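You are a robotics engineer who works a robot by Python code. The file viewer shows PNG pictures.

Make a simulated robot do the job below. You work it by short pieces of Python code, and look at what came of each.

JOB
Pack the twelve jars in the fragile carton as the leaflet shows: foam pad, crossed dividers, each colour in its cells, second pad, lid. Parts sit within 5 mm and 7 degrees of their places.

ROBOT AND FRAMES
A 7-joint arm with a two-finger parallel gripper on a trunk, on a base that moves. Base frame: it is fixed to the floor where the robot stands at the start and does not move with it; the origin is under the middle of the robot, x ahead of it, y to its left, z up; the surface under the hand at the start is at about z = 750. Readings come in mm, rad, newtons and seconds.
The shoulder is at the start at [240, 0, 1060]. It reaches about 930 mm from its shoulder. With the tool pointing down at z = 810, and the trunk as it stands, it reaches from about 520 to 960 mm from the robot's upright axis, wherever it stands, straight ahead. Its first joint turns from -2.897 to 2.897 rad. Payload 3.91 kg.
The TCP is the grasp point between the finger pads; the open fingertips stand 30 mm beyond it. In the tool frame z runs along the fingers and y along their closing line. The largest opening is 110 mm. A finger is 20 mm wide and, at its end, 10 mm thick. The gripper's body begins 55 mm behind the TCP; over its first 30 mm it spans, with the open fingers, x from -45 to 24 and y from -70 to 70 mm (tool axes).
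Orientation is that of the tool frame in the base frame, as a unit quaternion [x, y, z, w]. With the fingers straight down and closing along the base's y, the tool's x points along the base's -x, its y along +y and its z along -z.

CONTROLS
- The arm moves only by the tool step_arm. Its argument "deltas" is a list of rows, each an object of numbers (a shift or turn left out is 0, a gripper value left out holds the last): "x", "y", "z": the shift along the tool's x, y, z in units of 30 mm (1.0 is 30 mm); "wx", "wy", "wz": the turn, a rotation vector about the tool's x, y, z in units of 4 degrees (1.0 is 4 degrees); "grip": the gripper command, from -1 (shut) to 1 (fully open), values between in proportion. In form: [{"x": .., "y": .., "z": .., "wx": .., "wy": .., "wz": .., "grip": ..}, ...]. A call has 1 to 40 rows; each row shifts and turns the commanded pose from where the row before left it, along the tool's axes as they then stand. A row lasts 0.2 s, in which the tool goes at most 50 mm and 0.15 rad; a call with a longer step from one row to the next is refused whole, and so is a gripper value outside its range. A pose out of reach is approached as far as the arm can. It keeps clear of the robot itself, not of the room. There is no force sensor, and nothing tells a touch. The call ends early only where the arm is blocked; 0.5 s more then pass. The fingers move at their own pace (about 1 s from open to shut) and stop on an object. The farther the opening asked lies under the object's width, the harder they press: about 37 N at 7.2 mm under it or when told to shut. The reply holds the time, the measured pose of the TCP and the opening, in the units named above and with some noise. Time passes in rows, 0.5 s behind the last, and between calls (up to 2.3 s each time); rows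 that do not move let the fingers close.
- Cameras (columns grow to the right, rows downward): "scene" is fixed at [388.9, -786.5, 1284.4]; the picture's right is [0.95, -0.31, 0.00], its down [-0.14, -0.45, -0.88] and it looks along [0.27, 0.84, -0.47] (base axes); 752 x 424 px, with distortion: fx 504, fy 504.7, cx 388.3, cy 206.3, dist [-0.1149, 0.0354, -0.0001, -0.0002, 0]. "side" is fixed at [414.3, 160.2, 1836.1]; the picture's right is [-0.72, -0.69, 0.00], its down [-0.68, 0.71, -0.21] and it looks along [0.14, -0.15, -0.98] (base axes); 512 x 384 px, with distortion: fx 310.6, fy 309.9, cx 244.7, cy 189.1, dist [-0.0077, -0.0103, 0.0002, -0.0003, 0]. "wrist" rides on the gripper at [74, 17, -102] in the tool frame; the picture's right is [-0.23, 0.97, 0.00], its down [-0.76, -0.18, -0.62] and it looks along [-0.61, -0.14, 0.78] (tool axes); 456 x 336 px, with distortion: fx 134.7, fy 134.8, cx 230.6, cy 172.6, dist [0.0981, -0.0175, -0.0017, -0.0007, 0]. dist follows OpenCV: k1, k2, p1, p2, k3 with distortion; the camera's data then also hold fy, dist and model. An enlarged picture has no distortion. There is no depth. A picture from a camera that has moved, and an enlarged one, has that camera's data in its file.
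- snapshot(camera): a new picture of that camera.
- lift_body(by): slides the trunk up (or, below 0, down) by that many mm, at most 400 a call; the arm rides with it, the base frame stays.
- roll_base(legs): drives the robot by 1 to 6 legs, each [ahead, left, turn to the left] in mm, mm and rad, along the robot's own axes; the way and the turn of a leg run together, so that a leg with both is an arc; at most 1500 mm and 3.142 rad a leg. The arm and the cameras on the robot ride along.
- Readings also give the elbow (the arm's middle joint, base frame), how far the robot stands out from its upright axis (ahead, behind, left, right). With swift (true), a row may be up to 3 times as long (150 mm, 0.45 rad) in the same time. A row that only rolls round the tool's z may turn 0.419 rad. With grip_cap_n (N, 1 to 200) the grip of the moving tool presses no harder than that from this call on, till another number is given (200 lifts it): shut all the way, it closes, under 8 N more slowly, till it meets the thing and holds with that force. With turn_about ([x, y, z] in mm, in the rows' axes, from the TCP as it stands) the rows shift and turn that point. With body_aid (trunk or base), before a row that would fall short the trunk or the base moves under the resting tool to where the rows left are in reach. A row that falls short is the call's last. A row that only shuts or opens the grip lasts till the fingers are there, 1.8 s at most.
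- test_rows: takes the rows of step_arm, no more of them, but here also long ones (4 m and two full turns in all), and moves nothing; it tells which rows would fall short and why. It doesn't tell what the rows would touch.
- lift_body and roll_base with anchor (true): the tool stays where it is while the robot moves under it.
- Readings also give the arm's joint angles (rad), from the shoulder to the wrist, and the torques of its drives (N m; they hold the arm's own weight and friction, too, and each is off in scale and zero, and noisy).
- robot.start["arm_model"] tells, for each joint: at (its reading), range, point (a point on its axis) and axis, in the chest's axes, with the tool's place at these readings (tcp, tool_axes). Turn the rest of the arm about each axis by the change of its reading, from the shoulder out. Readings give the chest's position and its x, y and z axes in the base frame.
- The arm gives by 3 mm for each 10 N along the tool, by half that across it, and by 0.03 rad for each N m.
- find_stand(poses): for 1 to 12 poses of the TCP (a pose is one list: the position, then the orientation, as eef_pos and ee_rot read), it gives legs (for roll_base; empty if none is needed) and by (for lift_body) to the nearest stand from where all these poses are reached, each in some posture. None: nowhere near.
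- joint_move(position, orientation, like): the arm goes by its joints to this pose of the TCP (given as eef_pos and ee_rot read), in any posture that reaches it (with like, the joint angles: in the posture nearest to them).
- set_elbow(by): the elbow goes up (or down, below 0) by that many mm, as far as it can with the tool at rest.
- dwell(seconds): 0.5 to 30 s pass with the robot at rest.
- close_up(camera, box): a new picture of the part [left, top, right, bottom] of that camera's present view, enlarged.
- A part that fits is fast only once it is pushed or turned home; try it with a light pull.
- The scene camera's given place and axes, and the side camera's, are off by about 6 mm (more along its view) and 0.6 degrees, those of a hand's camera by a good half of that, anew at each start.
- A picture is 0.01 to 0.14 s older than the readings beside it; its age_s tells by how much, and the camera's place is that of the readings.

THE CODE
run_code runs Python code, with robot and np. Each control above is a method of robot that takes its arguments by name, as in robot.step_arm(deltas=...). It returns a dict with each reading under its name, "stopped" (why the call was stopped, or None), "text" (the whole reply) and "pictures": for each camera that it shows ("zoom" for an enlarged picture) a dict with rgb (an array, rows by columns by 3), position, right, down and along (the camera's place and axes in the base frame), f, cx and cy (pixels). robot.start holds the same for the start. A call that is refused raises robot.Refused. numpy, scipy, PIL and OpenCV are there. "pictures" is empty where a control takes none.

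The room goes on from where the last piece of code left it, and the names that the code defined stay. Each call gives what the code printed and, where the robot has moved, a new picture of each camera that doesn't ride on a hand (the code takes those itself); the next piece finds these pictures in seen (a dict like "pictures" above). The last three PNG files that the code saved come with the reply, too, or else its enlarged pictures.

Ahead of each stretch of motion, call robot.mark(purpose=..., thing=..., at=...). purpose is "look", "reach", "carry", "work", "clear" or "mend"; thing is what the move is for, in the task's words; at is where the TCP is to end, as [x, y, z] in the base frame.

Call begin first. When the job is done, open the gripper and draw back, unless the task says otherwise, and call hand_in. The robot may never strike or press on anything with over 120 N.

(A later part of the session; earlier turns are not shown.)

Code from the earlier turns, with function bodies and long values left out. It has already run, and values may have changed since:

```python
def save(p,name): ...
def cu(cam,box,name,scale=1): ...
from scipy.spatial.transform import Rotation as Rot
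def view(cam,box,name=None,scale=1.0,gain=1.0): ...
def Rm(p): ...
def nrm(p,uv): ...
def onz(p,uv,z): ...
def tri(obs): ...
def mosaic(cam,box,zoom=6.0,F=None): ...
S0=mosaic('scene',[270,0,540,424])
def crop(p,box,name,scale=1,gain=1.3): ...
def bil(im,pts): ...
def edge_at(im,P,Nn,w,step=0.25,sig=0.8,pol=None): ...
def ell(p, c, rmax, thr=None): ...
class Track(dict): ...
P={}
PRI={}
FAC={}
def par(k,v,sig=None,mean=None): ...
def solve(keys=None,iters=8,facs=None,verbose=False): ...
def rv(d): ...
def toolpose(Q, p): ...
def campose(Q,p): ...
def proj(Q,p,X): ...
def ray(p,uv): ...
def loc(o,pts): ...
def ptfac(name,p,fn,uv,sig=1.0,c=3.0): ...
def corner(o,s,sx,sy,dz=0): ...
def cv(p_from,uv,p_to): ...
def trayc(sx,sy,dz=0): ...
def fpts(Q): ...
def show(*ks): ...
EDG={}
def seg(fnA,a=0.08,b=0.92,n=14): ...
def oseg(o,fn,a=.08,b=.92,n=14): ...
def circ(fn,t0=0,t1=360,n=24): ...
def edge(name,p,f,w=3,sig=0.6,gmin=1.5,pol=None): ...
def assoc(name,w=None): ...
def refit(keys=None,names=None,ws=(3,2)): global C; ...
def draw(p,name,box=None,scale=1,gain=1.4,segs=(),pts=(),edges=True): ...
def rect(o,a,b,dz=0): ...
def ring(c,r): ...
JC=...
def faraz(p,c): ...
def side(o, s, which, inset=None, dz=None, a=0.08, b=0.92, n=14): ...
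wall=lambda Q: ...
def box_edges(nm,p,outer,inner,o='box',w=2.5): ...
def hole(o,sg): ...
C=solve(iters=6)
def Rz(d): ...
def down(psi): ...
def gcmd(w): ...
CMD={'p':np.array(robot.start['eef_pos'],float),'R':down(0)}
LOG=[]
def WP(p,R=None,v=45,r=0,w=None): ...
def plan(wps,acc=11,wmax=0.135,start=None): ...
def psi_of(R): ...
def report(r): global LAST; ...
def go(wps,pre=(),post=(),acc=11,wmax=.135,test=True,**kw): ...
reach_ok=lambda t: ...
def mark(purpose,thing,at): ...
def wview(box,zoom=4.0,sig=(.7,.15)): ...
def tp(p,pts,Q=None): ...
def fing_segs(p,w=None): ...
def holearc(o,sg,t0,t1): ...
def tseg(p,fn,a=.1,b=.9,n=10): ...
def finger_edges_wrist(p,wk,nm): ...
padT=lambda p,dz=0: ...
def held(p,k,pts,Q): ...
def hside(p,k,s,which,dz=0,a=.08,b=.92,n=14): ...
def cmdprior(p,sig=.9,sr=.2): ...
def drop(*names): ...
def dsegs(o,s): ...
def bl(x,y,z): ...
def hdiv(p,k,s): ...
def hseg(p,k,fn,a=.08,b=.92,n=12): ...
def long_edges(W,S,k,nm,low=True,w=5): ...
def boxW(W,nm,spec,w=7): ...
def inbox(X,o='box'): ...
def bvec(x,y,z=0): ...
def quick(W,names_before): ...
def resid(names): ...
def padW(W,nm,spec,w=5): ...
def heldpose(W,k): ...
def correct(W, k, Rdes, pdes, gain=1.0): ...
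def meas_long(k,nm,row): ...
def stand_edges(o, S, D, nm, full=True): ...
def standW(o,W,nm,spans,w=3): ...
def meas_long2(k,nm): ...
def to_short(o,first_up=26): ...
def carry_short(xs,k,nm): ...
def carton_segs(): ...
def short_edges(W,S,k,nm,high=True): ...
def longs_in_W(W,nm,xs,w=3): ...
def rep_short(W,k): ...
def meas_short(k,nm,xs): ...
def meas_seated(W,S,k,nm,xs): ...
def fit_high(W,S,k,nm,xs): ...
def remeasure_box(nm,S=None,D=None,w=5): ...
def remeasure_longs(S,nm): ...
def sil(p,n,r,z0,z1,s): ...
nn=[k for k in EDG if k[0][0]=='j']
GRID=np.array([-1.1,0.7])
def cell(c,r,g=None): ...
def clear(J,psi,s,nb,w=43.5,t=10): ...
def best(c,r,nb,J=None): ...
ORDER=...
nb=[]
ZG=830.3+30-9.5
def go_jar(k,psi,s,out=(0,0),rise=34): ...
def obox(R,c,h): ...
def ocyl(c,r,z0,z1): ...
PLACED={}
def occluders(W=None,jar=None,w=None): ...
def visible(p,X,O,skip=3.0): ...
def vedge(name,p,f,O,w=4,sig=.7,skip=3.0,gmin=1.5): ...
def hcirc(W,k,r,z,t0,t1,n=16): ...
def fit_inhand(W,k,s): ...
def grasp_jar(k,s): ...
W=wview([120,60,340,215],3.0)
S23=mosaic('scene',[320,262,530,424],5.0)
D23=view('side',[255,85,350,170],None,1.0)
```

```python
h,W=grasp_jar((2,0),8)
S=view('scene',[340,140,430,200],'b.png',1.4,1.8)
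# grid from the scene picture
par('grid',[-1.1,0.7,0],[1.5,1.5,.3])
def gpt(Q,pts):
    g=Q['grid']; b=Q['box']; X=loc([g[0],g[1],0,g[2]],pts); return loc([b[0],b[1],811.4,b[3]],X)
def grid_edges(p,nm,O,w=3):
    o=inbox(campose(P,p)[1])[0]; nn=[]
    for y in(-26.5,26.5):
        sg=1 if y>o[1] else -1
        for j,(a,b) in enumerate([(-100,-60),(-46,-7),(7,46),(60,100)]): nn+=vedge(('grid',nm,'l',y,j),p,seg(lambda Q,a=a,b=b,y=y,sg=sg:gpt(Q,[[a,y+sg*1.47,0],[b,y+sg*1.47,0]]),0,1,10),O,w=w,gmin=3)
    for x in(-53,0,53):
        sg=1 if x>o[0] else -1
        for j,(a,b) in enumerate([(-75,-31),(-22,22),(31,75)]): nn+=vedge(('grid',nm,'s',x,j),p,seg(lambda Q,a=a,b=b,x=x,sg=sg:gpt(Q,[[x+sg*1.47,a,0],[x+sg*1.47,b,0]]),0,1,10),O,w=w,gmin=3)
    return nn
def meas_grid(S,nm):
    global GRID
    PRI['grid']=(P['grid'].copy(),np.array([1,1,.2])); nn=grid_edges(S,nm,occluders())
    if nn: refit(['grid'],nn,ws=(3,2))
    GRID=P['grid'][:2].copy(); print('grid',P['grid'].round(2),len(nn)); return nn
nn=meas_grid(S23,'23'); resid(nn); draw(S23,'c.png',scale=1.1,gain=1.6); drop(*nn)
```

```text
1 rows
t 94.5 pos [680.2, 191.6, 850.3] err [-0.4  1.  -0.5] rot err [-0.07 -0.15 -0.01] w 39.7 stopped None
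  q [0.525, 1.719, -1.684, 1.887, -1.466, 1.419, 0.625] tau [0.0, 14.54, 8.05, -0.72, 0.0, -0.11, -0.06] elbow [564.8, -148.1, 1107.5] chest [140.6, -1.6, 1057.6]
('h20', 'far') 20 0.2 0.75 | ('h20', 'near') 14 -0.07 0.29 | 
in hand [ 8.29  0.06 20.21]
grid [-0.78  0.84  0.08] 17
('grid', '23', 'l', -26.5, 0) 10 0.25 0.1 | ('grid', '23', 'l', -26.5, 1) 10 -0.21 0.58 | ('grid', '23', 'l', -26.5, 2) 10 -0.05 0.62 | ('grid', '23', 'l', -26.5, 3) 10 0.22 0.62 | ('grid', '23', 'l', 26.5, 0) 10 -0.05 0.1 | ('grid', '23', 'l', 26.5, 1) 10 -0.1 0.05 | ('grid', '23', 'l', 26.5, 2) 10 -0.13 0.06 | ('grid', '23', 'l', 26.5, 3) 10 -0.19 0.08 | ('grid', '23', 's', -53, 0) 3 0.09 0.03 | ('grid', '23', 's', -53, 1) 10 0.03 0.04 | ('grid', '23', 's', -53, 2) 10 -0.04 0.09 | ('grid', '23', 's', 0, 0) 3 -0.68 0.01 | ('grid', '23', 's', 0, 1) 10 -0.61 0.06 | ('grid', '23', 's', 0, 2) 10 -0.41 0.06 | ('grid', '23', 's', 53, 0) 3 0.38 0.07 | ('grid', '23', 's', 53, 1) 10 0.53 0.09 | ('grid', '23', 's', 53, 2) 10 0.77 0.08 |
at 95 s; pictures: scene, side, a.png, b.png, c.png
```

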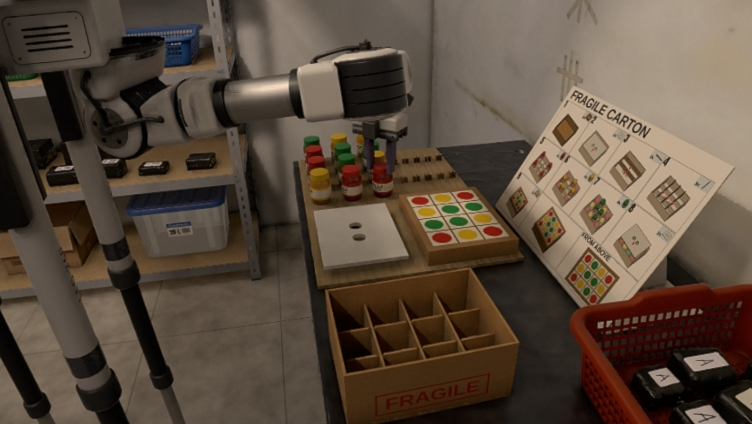

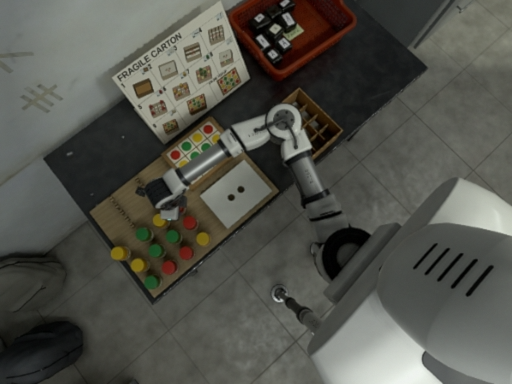

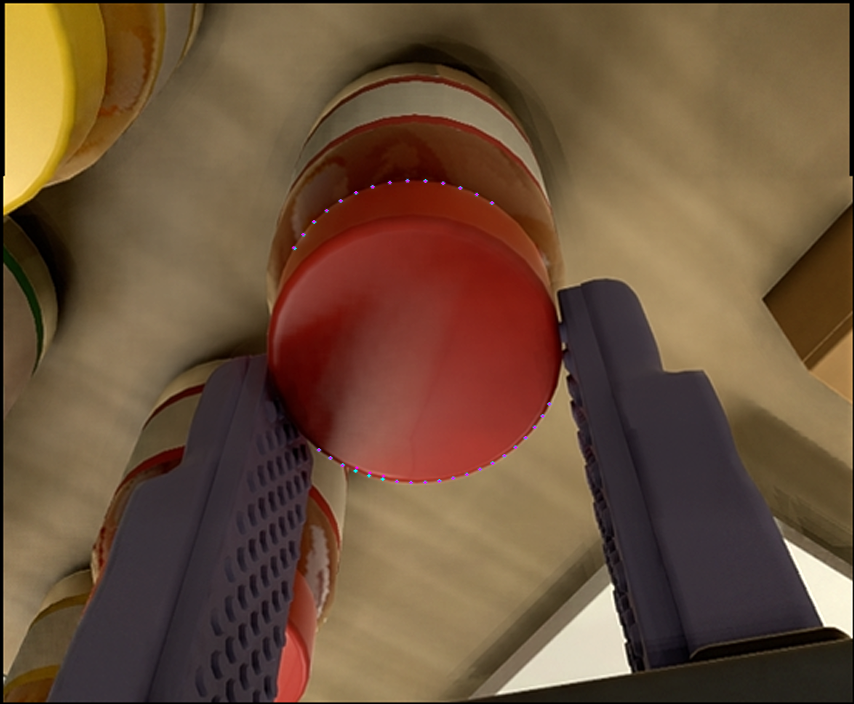

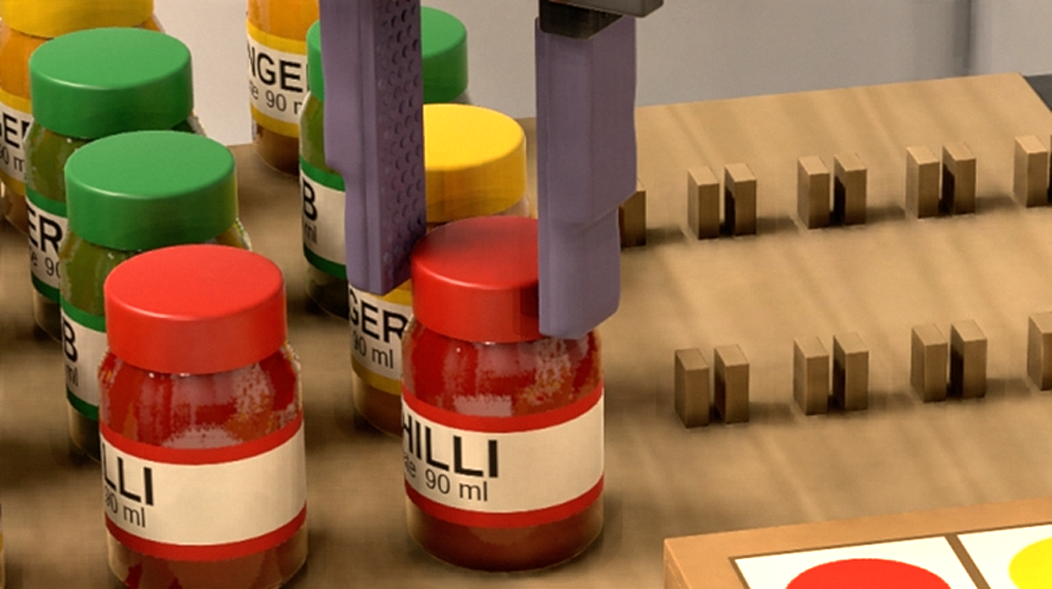

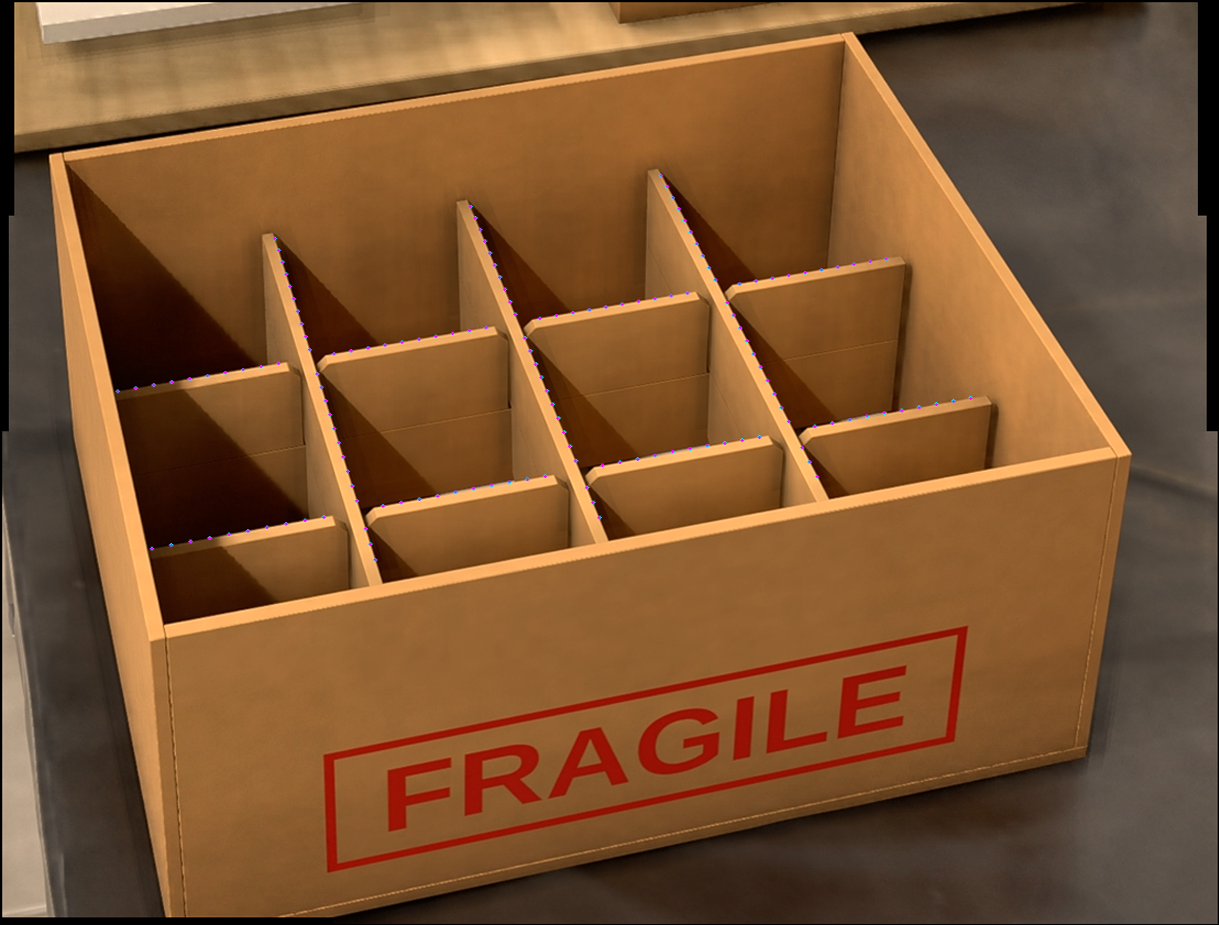

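```python
NAME={'R':'red jar','Y':'yellow jar','G':'green jar'}
def jar_segs(W,h):
    out=[]
    for r_,z in((20,0),(20,14),(23,22),(23,72)):
        t=np.linspace(0,2*np.pi,49); out.append(held(W,h,np.c_[r_*np.cos(t),r_*np.sin(t),z+0*t],P))
    return out
def grid_segs(): return [gpt(P,[[-104,y,0],[104,y,0]]) for y in(-28,-25,25,28)]+[gpt(P,[[x+d,-77,0],[x+d,77,0]]) for x in(-53,0,53) for d in(-1.5,1.5)]
def rim_edges(W,nm,O,w,io):
    nn=[]
    for e in['+x','-x','+y','-y']: nn+=vedge(('box',nm,e,io),W,side('box','boxS',e,wall if io=='i' else None,a=.03,b=.97,n=40),O,w=w,skip=4,gmin=3)
    return nn
def hover_fit(h,nm,zb=72):
    W=wview([30,0,440,225],3.0); cmdprior(W); O=occluders(W,h)
    nn=rim_edges(W,nm,O,5,'o'); C.update(solve([W['id']])); nn+=rim_edges(W,nm,O,2.5,'i'); nn+=grid_edges(W,nm,O,2.5)
    PRI[h]=(P[h].copy(),np.array([.5,.1,.5,.05,.05,.01])); O2=occluders(W)
    nn+=vedge((h,'far'),W,hcirc(W,h,20,0,110,250,24),O2,w=3,sig=.8,skip=1); nn+=vedge((h,'near'),W,hcirc(W,h,20,13.7,-45,45,14),O2,w=3,sig=1.5,skip=1)
    refit([W['id'],h],nn,ws=(2.5,2)); r_=np.concatenate([FAC[k]['fn'](P)*EDG[k]['sig'] for k in nn if k in FAC])
    R,t=toolpose(P,W); B=inbox(held(W,h,[[0,0,0],[0,0,zb]],P))
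    print('edges',len(r_),'median',np.median(np.abs(r_)).round(2),'sd',C[W['id']][:3].round(2),'track',(t-CMD['p']).round(2),np.degrees(Rot.from_matrix(R@CMD['R'].T).as_rotvec()).round(2),'in hand',P[h][:3].round(2))
    print('top',B[0].round(2),'bottom',B[1].round(2)); draw(W,'a.png',scale=1.15); drop(*nn); return W,B
def carry_jar(k,h,c,r_,psi,dJ=(0,0),r0=30):
    J=cell(c,r_)+dJ; R=down(psi+P['box'][3]); e=P[h]; p0=CMD['p'].copy(); zb=e[2]+72
    inn=np.array([3.0*((c==0)-(c==3)),3.5*((r_==0)-(r_==2))])
    f=lambda xy,z:bl(*xy,z+zb)-R[:,0]*e[0]-[0.3,0.1,0]
    mark('carry',NAME[JC[k]],f(J,761.3))
    go([WP(p0+[0,0,20],CMD['R'],v=14),WP([p0[0],p0[1],962],r=r0),WP(f(J+inn,873),r=24),WP(f(J+inn,843),R,v=17),WP(f(J,815.3),v=11)])
    W,B=hover_fit(h,'hv%d%d'%k); print('cell',J.round(2))
    u=proj(P,dict(robot.start['pictures']['scene'],cam='scene'),bl(*J,850))[0]
    S=view('scene',[u[0]-62,u[1]-42,u[0]+62,u[1]+30],None,1.0); draw(S,'b.png',scale=1.5,gain=1.6,segs=jar_segs(W,h))
    return W,B,J
W,B,J=carry_jar((2,0),h,3,2,-134,r0=60)
```

```text
21 rows
t 99.1 pos [650.4, -271.2, 907.6] err [ 1.1 -1.1  0.1] rot err [0.   0.   0.06] w 39.7 stopped None
  q [1.504, 1.642, -1.496, 1.833, -1.482, 1.625, -0.386] tau [-0.73, 16.3, 9.53, -0.76, -0.05, -0.09, 0.02] elbow [297.9, -355.1, 1091.0] chest [140.0, -0.2, 1061.6]
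edges 229 median 0.2 sd [0.12 0.15 0.25] track [ 1.13 -0.65 -0.1 ] [-0.06 -0.08 -0.13] in hand [ 8.43  0.07 20.27]
top [ 80.49  53.06 887.14] bottom [ 80.6   52.99 815.14]
cell [79.41 53.72]
at 99 s; pictures: scene, side, a.png, b.png
```

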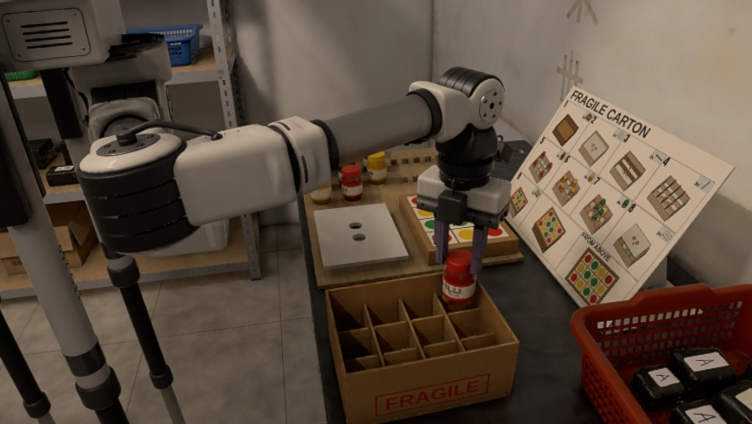

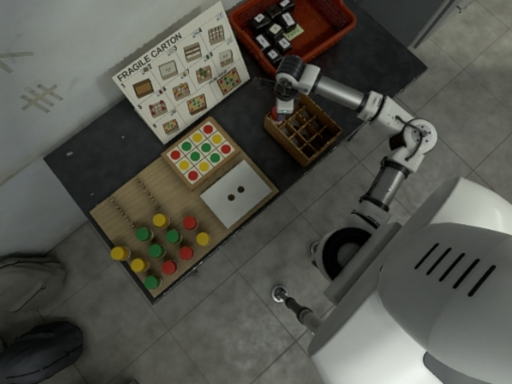

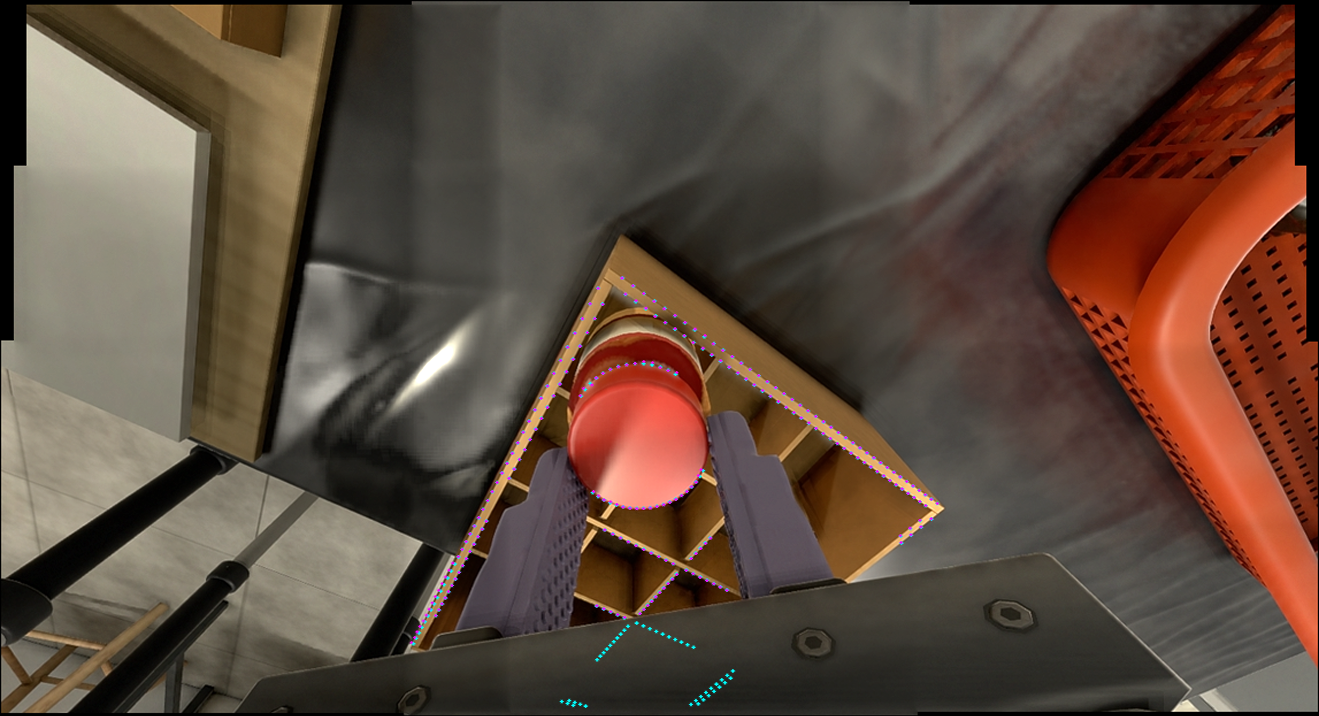

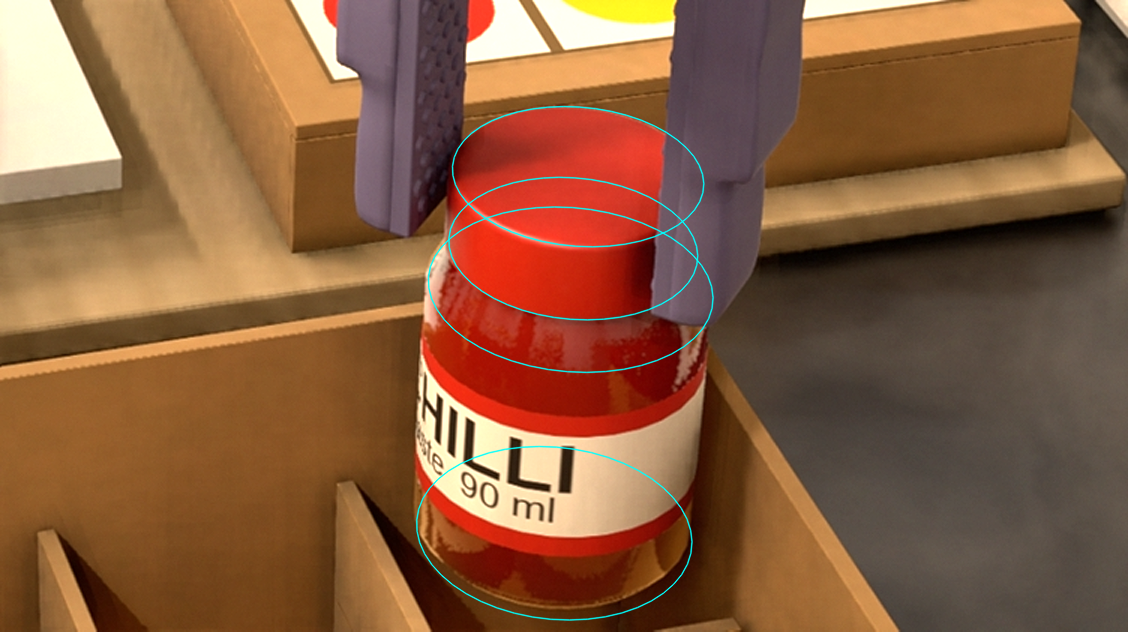

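```python
import inspect
def visible(p,X,O,skip=3.0):
    o=campose(P,p)[1]; X=np.asarray(X,float); d=o-X; L=np.linalg.norm(d,axis=1); d=d/L[:,None]
    s=np.arange(skip,400,1.0); Y=X[:,None]+d[:,None]*s[None,:,None]; live=s[None]<(L[:,None]-12); hit=np.zeros(len(X),bool)
    for q in O:
        if q[0]=='b': m=(np.abs((Y-q[2])@q[1])<q[3]).all(2)
        else: m=(np.linalg.norm(Y[...,:2]-q[1],axis=2)<q[2])&(Y[...,2]>q[3])&(Y[...,2]<q[4])
        hit|=(m&live).any(1)
    R,o=campose(P,p); U=proj(P,p,X); h,w=p['rgb'].shape[:2]
    ok=~hit&((X-o)@R[:,2]>15)&(U[:,0]>8)&(U[:,1]>8)&(U[:,0]<w-8)&(U[:,1]<h-8)
    Ui=np.clip(U,[8,8],[w-9,h-9]).astype(int)
    for dx,dy in((-7,-7),(7,7),(-7,7),(7,-7)): ok&=p['rgb'][Ui[:,1]+dy,Ui[:,0]+dx].sum(1)>0
    return ok
def set_jar(k,W,B,J,c,r_,wo=43.5):
    R,t=toolpose(P,W); err=t-CMD['p']; exp=(np.array([0.2,0.2,0])-err); exp[2]=0
    d=bvec(*(J-B[1,:2]))-0.55*exp; p0=CMD['p'].copy(); T=p0+d+[0,0,761.4-B[1,2]]
    print('corr',d.round(2)); mark('carry',NAME[JC[k]],T)
    go([WP(p0+d+[0,0,-7],v=7),WP(T+[0,0,7],v=15),WP(T,v=5)],post=[{},{'grip':gcmd(wo)}])
    PLACED[c,r_]=J.copy()
    u=proj(P,dict(robot.start['pictures']['scene'],cam='scene'),bl(*J,830))[0]
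    view('wrist',[150,80,310,200],'a.png',2.2,1.4); view('scene',[u[0]-62,min(u[1]-42,350),u[0]+62,min(u[1]+30,422)],'b.png',1.5,1.6)
set_jar((2,0),W,B,J-[0.3,0.3],3,2)
```

```text
corr [-0.94  0.08  0.  ]
8 rows
t 101.5 pos [648.9, -271.4, 854.3] err [ 0.6 -1.4  0.5] rot err [-0.04  0.11  0.06] w 42.3 stopped None
  q [1.508, 1.58, -1.585, 1.847, -1.567, 1.555, -0.382] tau [-0.37, 15.98, 8.87, -0.07, -0.04, -0.08, 0.03] elbow [300.9, -357.8, 1064.7] chest [139.9, -0.2, 1061.6]
at 102 s; pictures: scene, side, a.png, b.png
```

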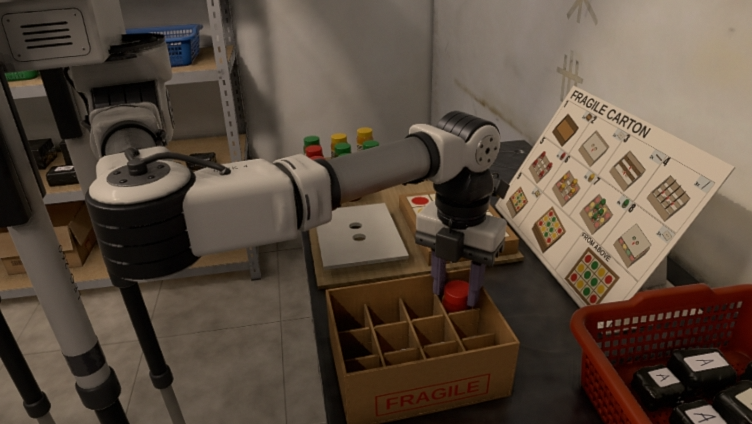

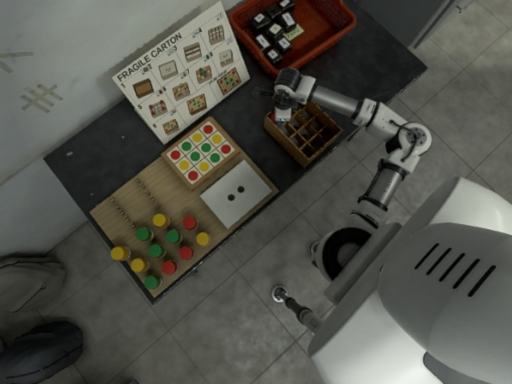

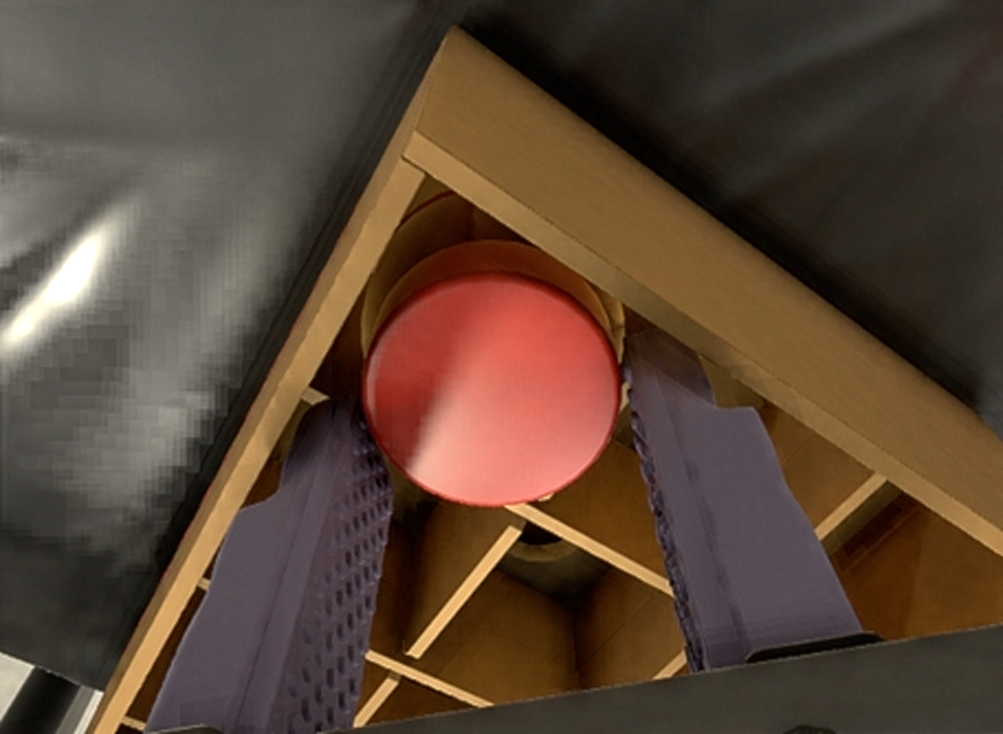

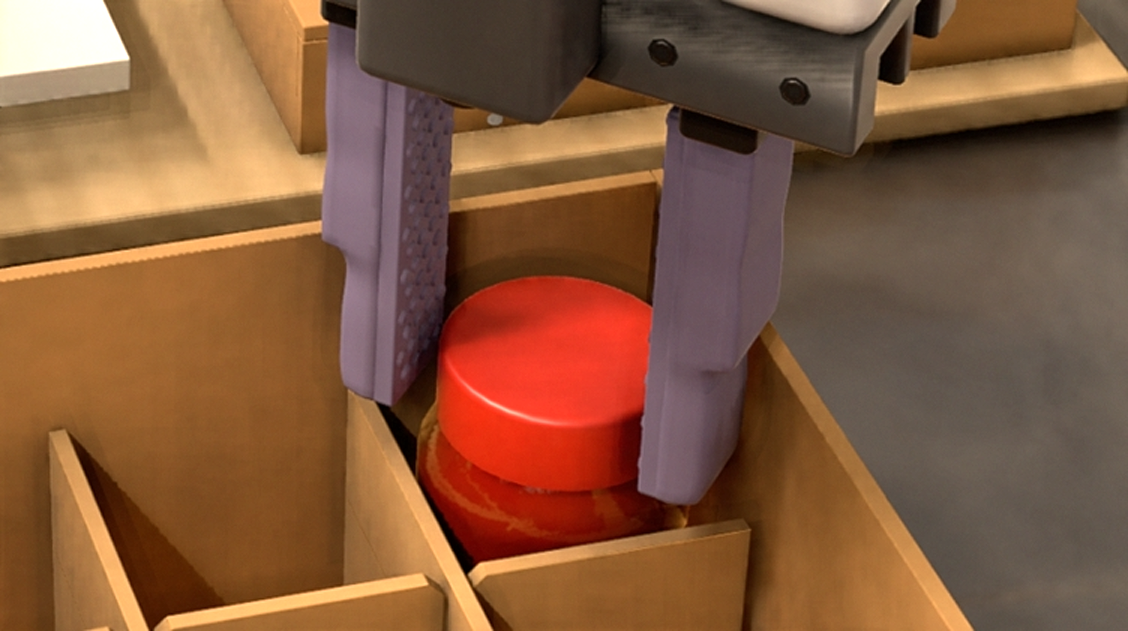

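```python
def check_carton(nm):
    S=mosaic('scene',[320,262,530,424],4.0); old=P['box'].copy(); O=occluders(); nn=[]
    for e in['+x','-x','+y','-y']: nn+=vedge(('box',nm,e,'o'),S,side('box','boxS',e,n=20),[],w=4)
    edge(('box',nm,'bot'),S,side('box','boxS','-y',dz=lambda Q:Q['boxS'][2],a=.25),w=4); nn.append(('box',nm,'bot'))
    C.update(solve(['box']))
    for e in['+x','-x','+y','-y']: edge(('box',nm,e,'i'),S,side('box','boxS',e,wall),w=1.5); nn.append(('box',nm,e,'i'))
    refit(['box'],nn,ws=(1.5,)); drop(*nn); print('box',P['box'].round(2),'moved',(P['box']-old).round(2))
    drop(*meas_grid(S,nm))
    for key,xy in PLACED.items():
        n='pj%d%d'%key; par(n,[*bl(*xy,833.3)],[3,3,.01]); a=faraz(S,P[n]); 
        edge(n,S,circ(lambda Q,n=n:(Q[n],20.0),a-88,a+92,20),w=7,sig=.8); refit([n],[n],ws=(7,3,2)); r_=FAC[n]['fn'](P)
        PLACED[key]=inbox(P[n])[0,:2]; print(key,'off centre',(PLACED[key]-cell(*key)).round(1),'res',np.median(np.abs(r_)).round(2),end=' | '); drop(n)
    print()
    draw(S,'c.png',scale=1.3,gain=1.6,segs=[ring(bl(*xy,833.3),20) for xy in PLACED.values()]); return S
def next_jar(k,c,r_,psi,s,out,r0=30,dJ=(0,0)):
    mark('clear','jar',CMD['p']+[0,0,60])
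    go_jar(k,psi,s,out); check_carton('c%d%d'%k)
    h,W=grasp_jar(k,s); assert abs(P[h][0]-s)<2.5 and abs(P[h][2]-20.5)<2.5
    return carry_jar(k,h,c,r_,psi,dJ,r0)
W,B,J=next_jar((1,0),3,0,-45,-8,(-1,-1),r0=60)
```

```text
20 rows
t 105.9 pos [610.5, 208.5, 850.2] err [-1.2 -0.5 -0.6] rot err [ 0.21 -0.1   0.04] w 52.6 stopped None
  q [0.527, 1.607, -1.599, 2.08, -1.555, 1.527, -0.721] tau [0.1, 14.17, 8.62, 0.22, -0.1, -0.14, 0.07] elbow [569.1, -151.4, 1071.5] chest [140.0, 0.1, 1056.8]
box [ 572.65 -311.59  844.62   -4.87] moved [ 0.43 -0.08  0.   -0.13]
grid [-0.79  0.93  0.08] 17
(3, 2) off centre [-0.8 -1.1] res 0.24 | 
1 rows
t 107.1 pos [610.4, 208.4, 850.3] err [-1.3 -0.6 -0.5] rot err [ 0.21 -0.1   0.04] w 40.1 stopped None
  q [0.527, 1.607, -1.599, 2.08, -1.555, 1.527, -0.721] tau [0.0, 14.22, 8.5, -0.06, -0.06, -0.06, 0.0] elbow [569.3, -149.6, 1068.6] chest [139.9, 0.1, 1056.8]
('h10', 'far') 22 -0.03 0.12 | ('h10', 'near') 14 -0.12 0.26 | 
in hand [-8.22 -0.04 19.57]
23 rows
t 112.1 pos [644.3, -365.5, 906.5] err [ 2.6 -0.7 -0.4] rot err [ 0.21 -0.1   0.17] w 39.6 stopped None
  q [1.553, 1.628, -1.503, 1.627, -1.508, 1.634, -2.196] tau [-0.23, 17.95, 9.63, -0.24, 0.01, -0.08, -0.01] elbow [279.4, -358.9, 1084.3] chest [140.5, -0.4, 1061.1]
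edges 259 median 0.33 sd [0.16 0.17 0.18] track [ 2.31  0.04 -1.99] [-0.05 -0.12  0.01] in hand [-8.19 -0.05 19.28]
top [ 81.4  -52.75 885.62] bottom [ 81.56 -52.8  813.62]
cell [ 79.4  -52.83]
at 112 s; pictures: scene, side, c.png, a.png, b.png
```

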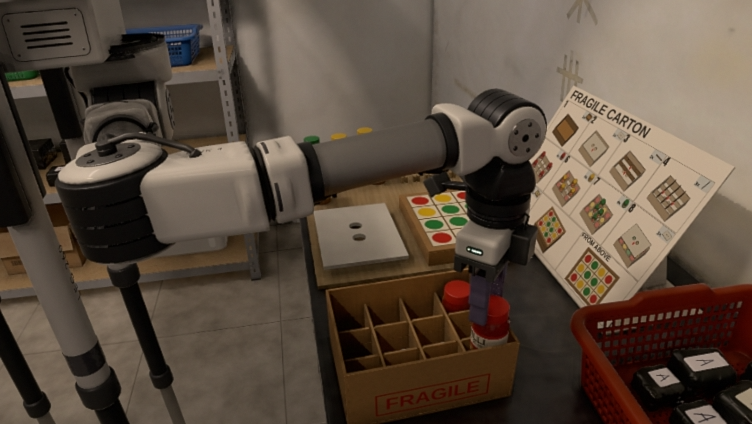

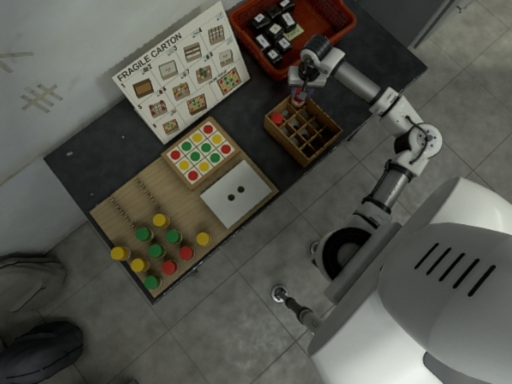

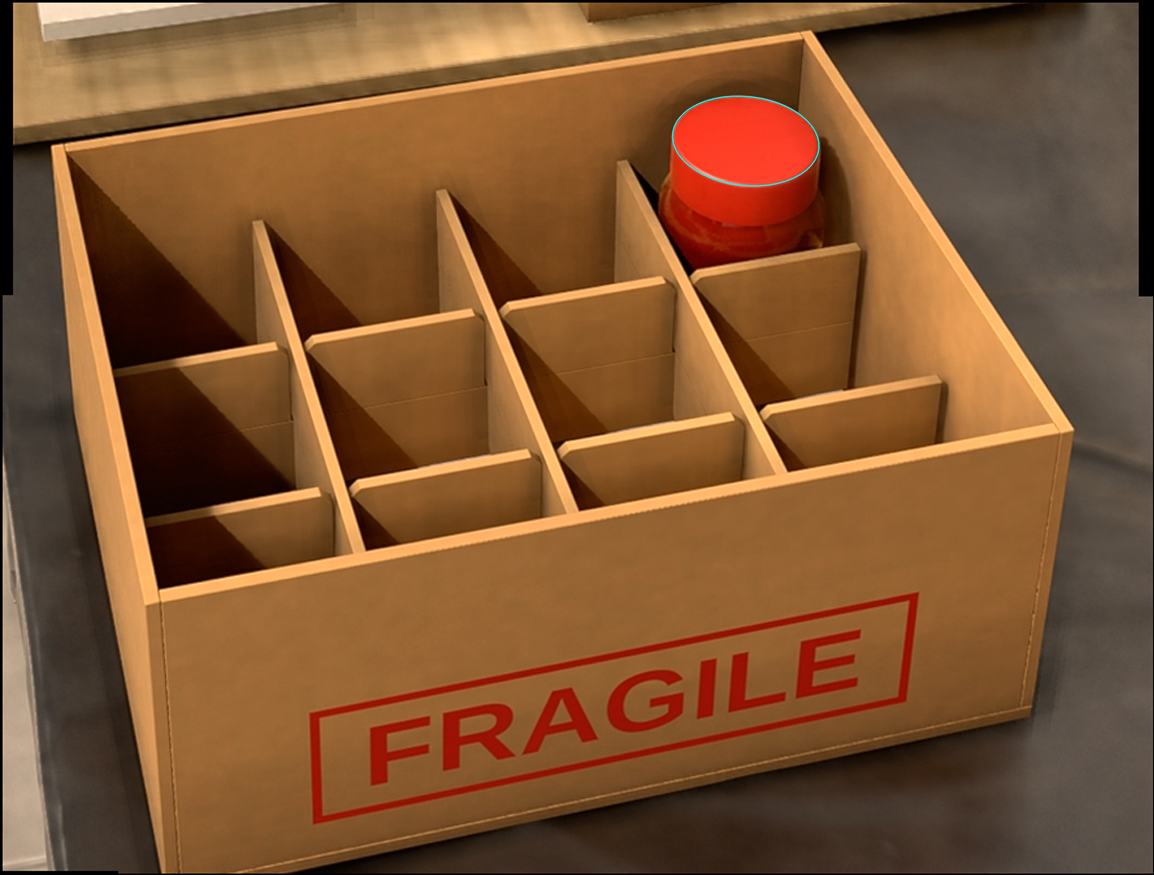

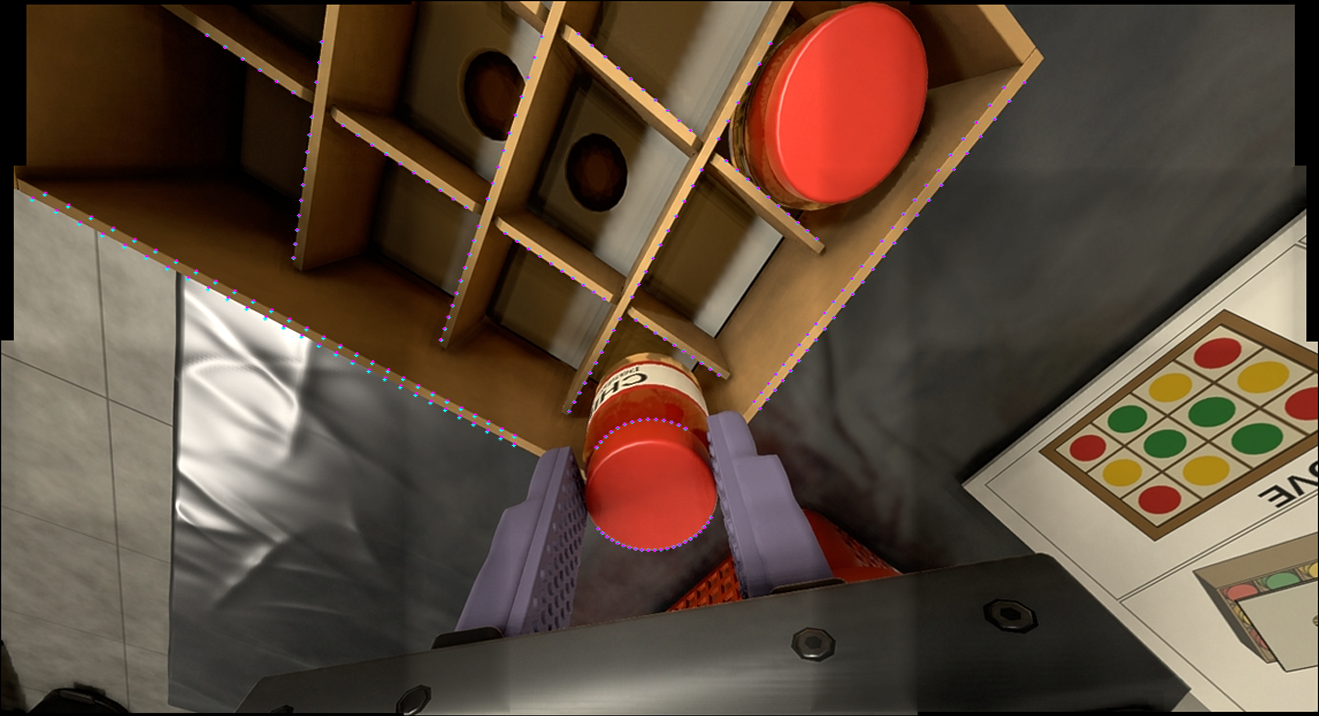

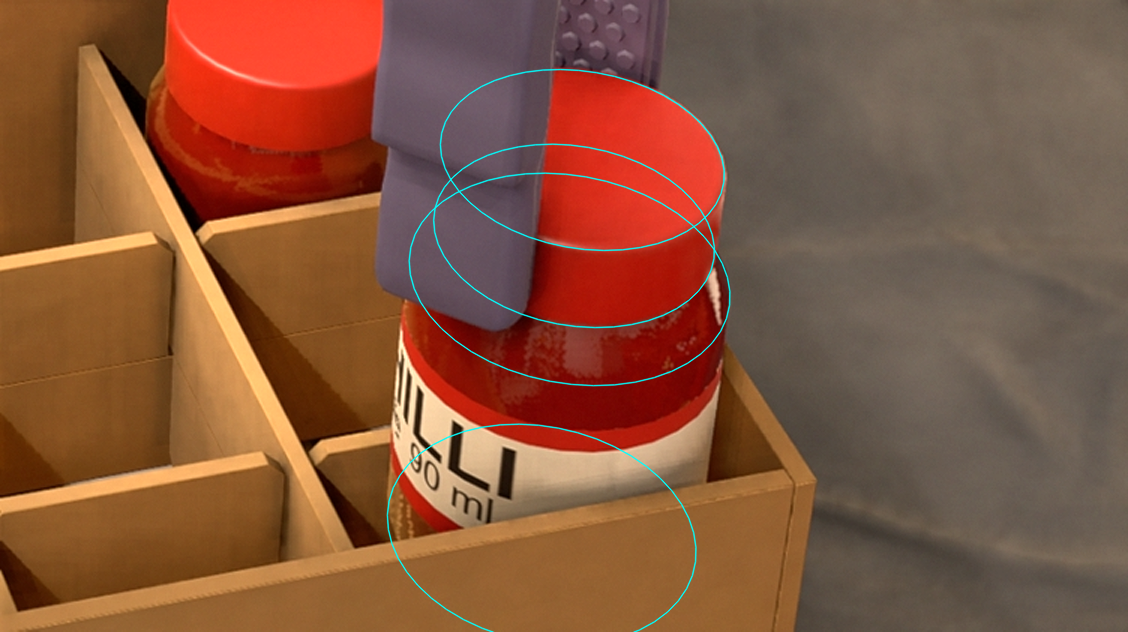

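```python
def hover_refit(W,h,nm,zb=72):
    O=occluders(W,h); nn=rim_edges(W,nm,O,7,'o')+grid_edges(W,nm,O,4)
    refit([W['id']],nn,ws=(7,4)); nn+=rim_edges(W,nm,O,2.5,'i')
    PRI[h]=(P[h].copy(),np.array([.5,.1,.5,.05,.05,.01])); O2=occluders(W)
    nn+=vedge((h,'far'),W,hcirc(W,h,20,0,110,250,24),O2,w=3,sig=.8,skip=1); nn+=vedge((h,'near'),W,hcirc(W,h,20,13.7,-45,45,14),O2,w=3,sig=1.5,skip=1)
    refit([W['id'],h],nn,ws=(3,2)); r_=np.concatenate([FAC[k]['fn'](P)*EDG[k]['sig'] for k in nn if k in FAC]); resid([k for k in nn if k[0]=='box'])
    R,t=toolpose(P,W); B=inbox(held(W,h,[[0,0,0],[0,0,zb]],P))
    print('edges',len(r_),'median',np.median(np.abs(r_)).round(2),'track',(t-CMD['p']).round(2),np.degrees(Rot.from_matrix(R@CMD['R'].T).as_rotvec()).round(2),'in hand',P[h][:3].round(2))
    print('top',B[0].round(2),'bottom',B[1].round(2)); draw(W,'a.png',scale=1.15); drop(*nn); return B
B=hover_refit(W,'h10','x')
def hover_fit(h,nm,zb=72):
    W=wview([30,0,440,225],3.0); cmdprior(W); return W,hover_refit(W,h,nm,zb)
```

```text
('box', 'x', '+x', 'o') 26 -0.03 0.06 | ('box', 'x', '-y', 'o') 28 -1.8 0.09 | ('box', 'x', '+x', 'i') 26 -0.08 0.18 | ('box', 'x', '-y', 'i') 28 -1.75 0.06 | 
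edges 259 median 0.3 track [ 2.31  0.05 -1.99] [-0.05 -0.12  0.01] in hand [-8.1  -0.05 19.13]
top [ 81.33 -52.68 885.77] bottom [ 81.48 -52.73 813.77]
at 112 s; pictures: a.png
```

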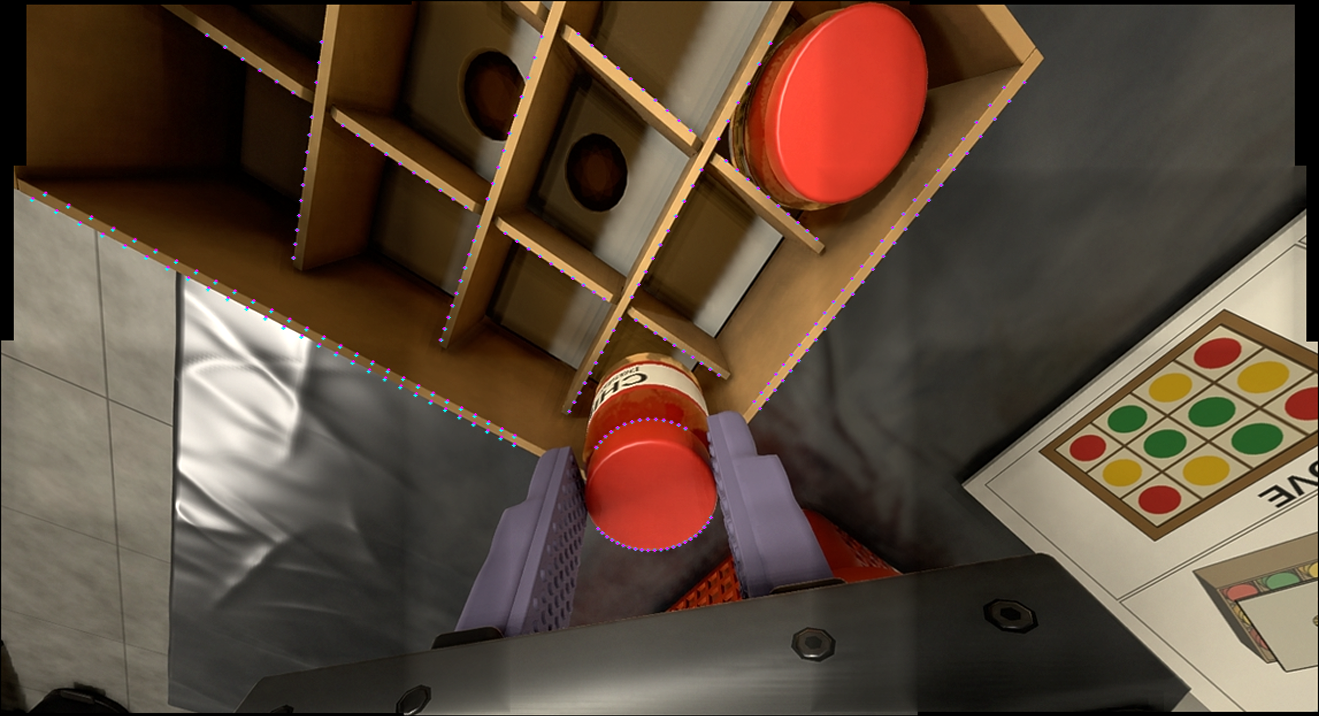

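```python
par('gz',[811.4],[1.5])
def gpt(Q,pts):
    g=Q['grid']; b=Q['box']; X=loc([g[0],g[1],0,g[2]],pts); return loc([b[0],b[1],Q['gz'][0],b[3]],X)
h='h10'; nm='y'; O=occluders(W,h); nn=rim_edges(W,nm,O,4,'o')+grid_edges(W,nm,O,3)+rim_edges(W,nm,O,3,'i')
Sx=mosaic('scene',[320,262,530,424],4.0)
R,t=toolpose(P,W); Os=O+[obox(R,t+R@[0,0,-150],[110,110,110])]
nn+=grid_edges(Sx,'ys',Os,3)
for e in['+x','-x','+y','-y']: nn+=vedge(('box','ys',e,'o'),Sx,side('box','boxS',e,n=20),Os,w=3,skip=6)
PRI['grid']=(P['grid'].copy(),np.array([2,2,.3]))
refit([W['id'],'grid','gz','box'],nn,ws=(3,3,2)); resid(nn); show('grid','gz','box')
R,t=toolpose(P,W); B=inbox(held(W,h,[[0,0,0],[0,0,72]],P)); print((t-CMD['p']).round(2),np.degrees(Rot.from_matrix(R@CMD['R'].T).as_rotvec()).round(2),B); drop(*nn)
```

```text
('box', 'y', '+x', 'o') 26 -0.09 0.04 | ('box', 'y', '-y', 'o') 28 -0.07 0.07 | ('grid', 'y', 'l', -26.5, 0) 6 0.11 0.03 | ('grid', 'y', 'l', -26.5, 1) 10 0.12 0.05 | ('grid', 'y', 'l', -26.5, 2) 10 0.15 0.08 | ('grid', 'y', 'l', -26.5, 3) 10 0.05 0.16 | ('grid', 'y', 'l', 26.5, 2) 10 -0.17 0.11 | ('grid', 'y', 'l', 26.5, 3) 10 -0.19 0.17 | ('grid', 'y', 's', -53, 0) 10 0.29 0.05 | ('grid', 'y', 's', -53, 1) 3 0.44 0.06 | ('grid', 'y', 's', 0, 0) 10 -0.74 0.05 | ('grid', 'y', 's', 0, 1) 10 -0.57 0.1 | ('grid', 'y', 's', 53, 0) 10 -0.19 0.11 | ('grid', 'y', 's', 53, 1) 10 0.26 0.11 | ('grid', 'y', 's', 53, 2) 6 0.58 0.14 | ('box', 'y', '+x', 'i') 26 -0.16 0.15 | ('box', 'y', '-y', 'i') 28 0.06 0.12 | ('grid', 'ys', 'l', -26.5, 0) 10 0.08 0.09 | ('grid', 'ys', 'l', -26.5, 1) 10 -0.15 0.48 | ('grid', 'ys', 'l', -26.5, 2) 10 -0.01 0.45 | ('grid', 'ys', 'l', 26.5, 0) 10 -0.04 0.07 | ('grid', 'ys', 'l', 26.5, 1) 10 -0.02 0.08 | ('grid', 'ys', 'l', 26.5, 2) 10 0.04 0.09 | ('grid', 'ys',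 's', -53, 0) 3 0.45 0.07 | ('grid', 'ys', 's', -53, 1) 10 0.35 0.06 | ('grid', 'ys', 's', -53, 2) 10 0.18 0.1 | ('grid', 'ys', 's', 0, 0) 3 -0.68 0.04 | ('grid', 'ys', 's', 0, 1) 10 -0.61 0.06 | ('grid', 'ys', 's', 0, 2) 8 -0.51 0.04 | ('grid', 'ys', 's', 53, 0) 3 0.1 0.08 | ('grid', 'ys', 's', 53, 1) 8 0.24 0.07 | ('box', 'ys', '-x', 'o') 20 0.12 0.48 | ('box', 'ys', '+y', 'o') 3 -0.62 0.03 | ('box', 'ys', '-y', 'o') 20 0.17 0.23 | 
grid [-0.94  0.33  0.09] +- [0.08 0.09 0.07]
gz [812.09] +- [0.1]
box [ 572.57 -311.69  844.62   -4.88] +- [0.08 0.1  0.   0.06]
[ 1.98 -0.56 -1.58] [-0.1  -0.12 -0.02] [[ 81.1265 -53.2065 886.1814]
 [ 81.2843 -53.3199 814.1817]]
at 112 s; pictures: 554_zoom.png, 555_zoom.png, 556_zoom.png
```

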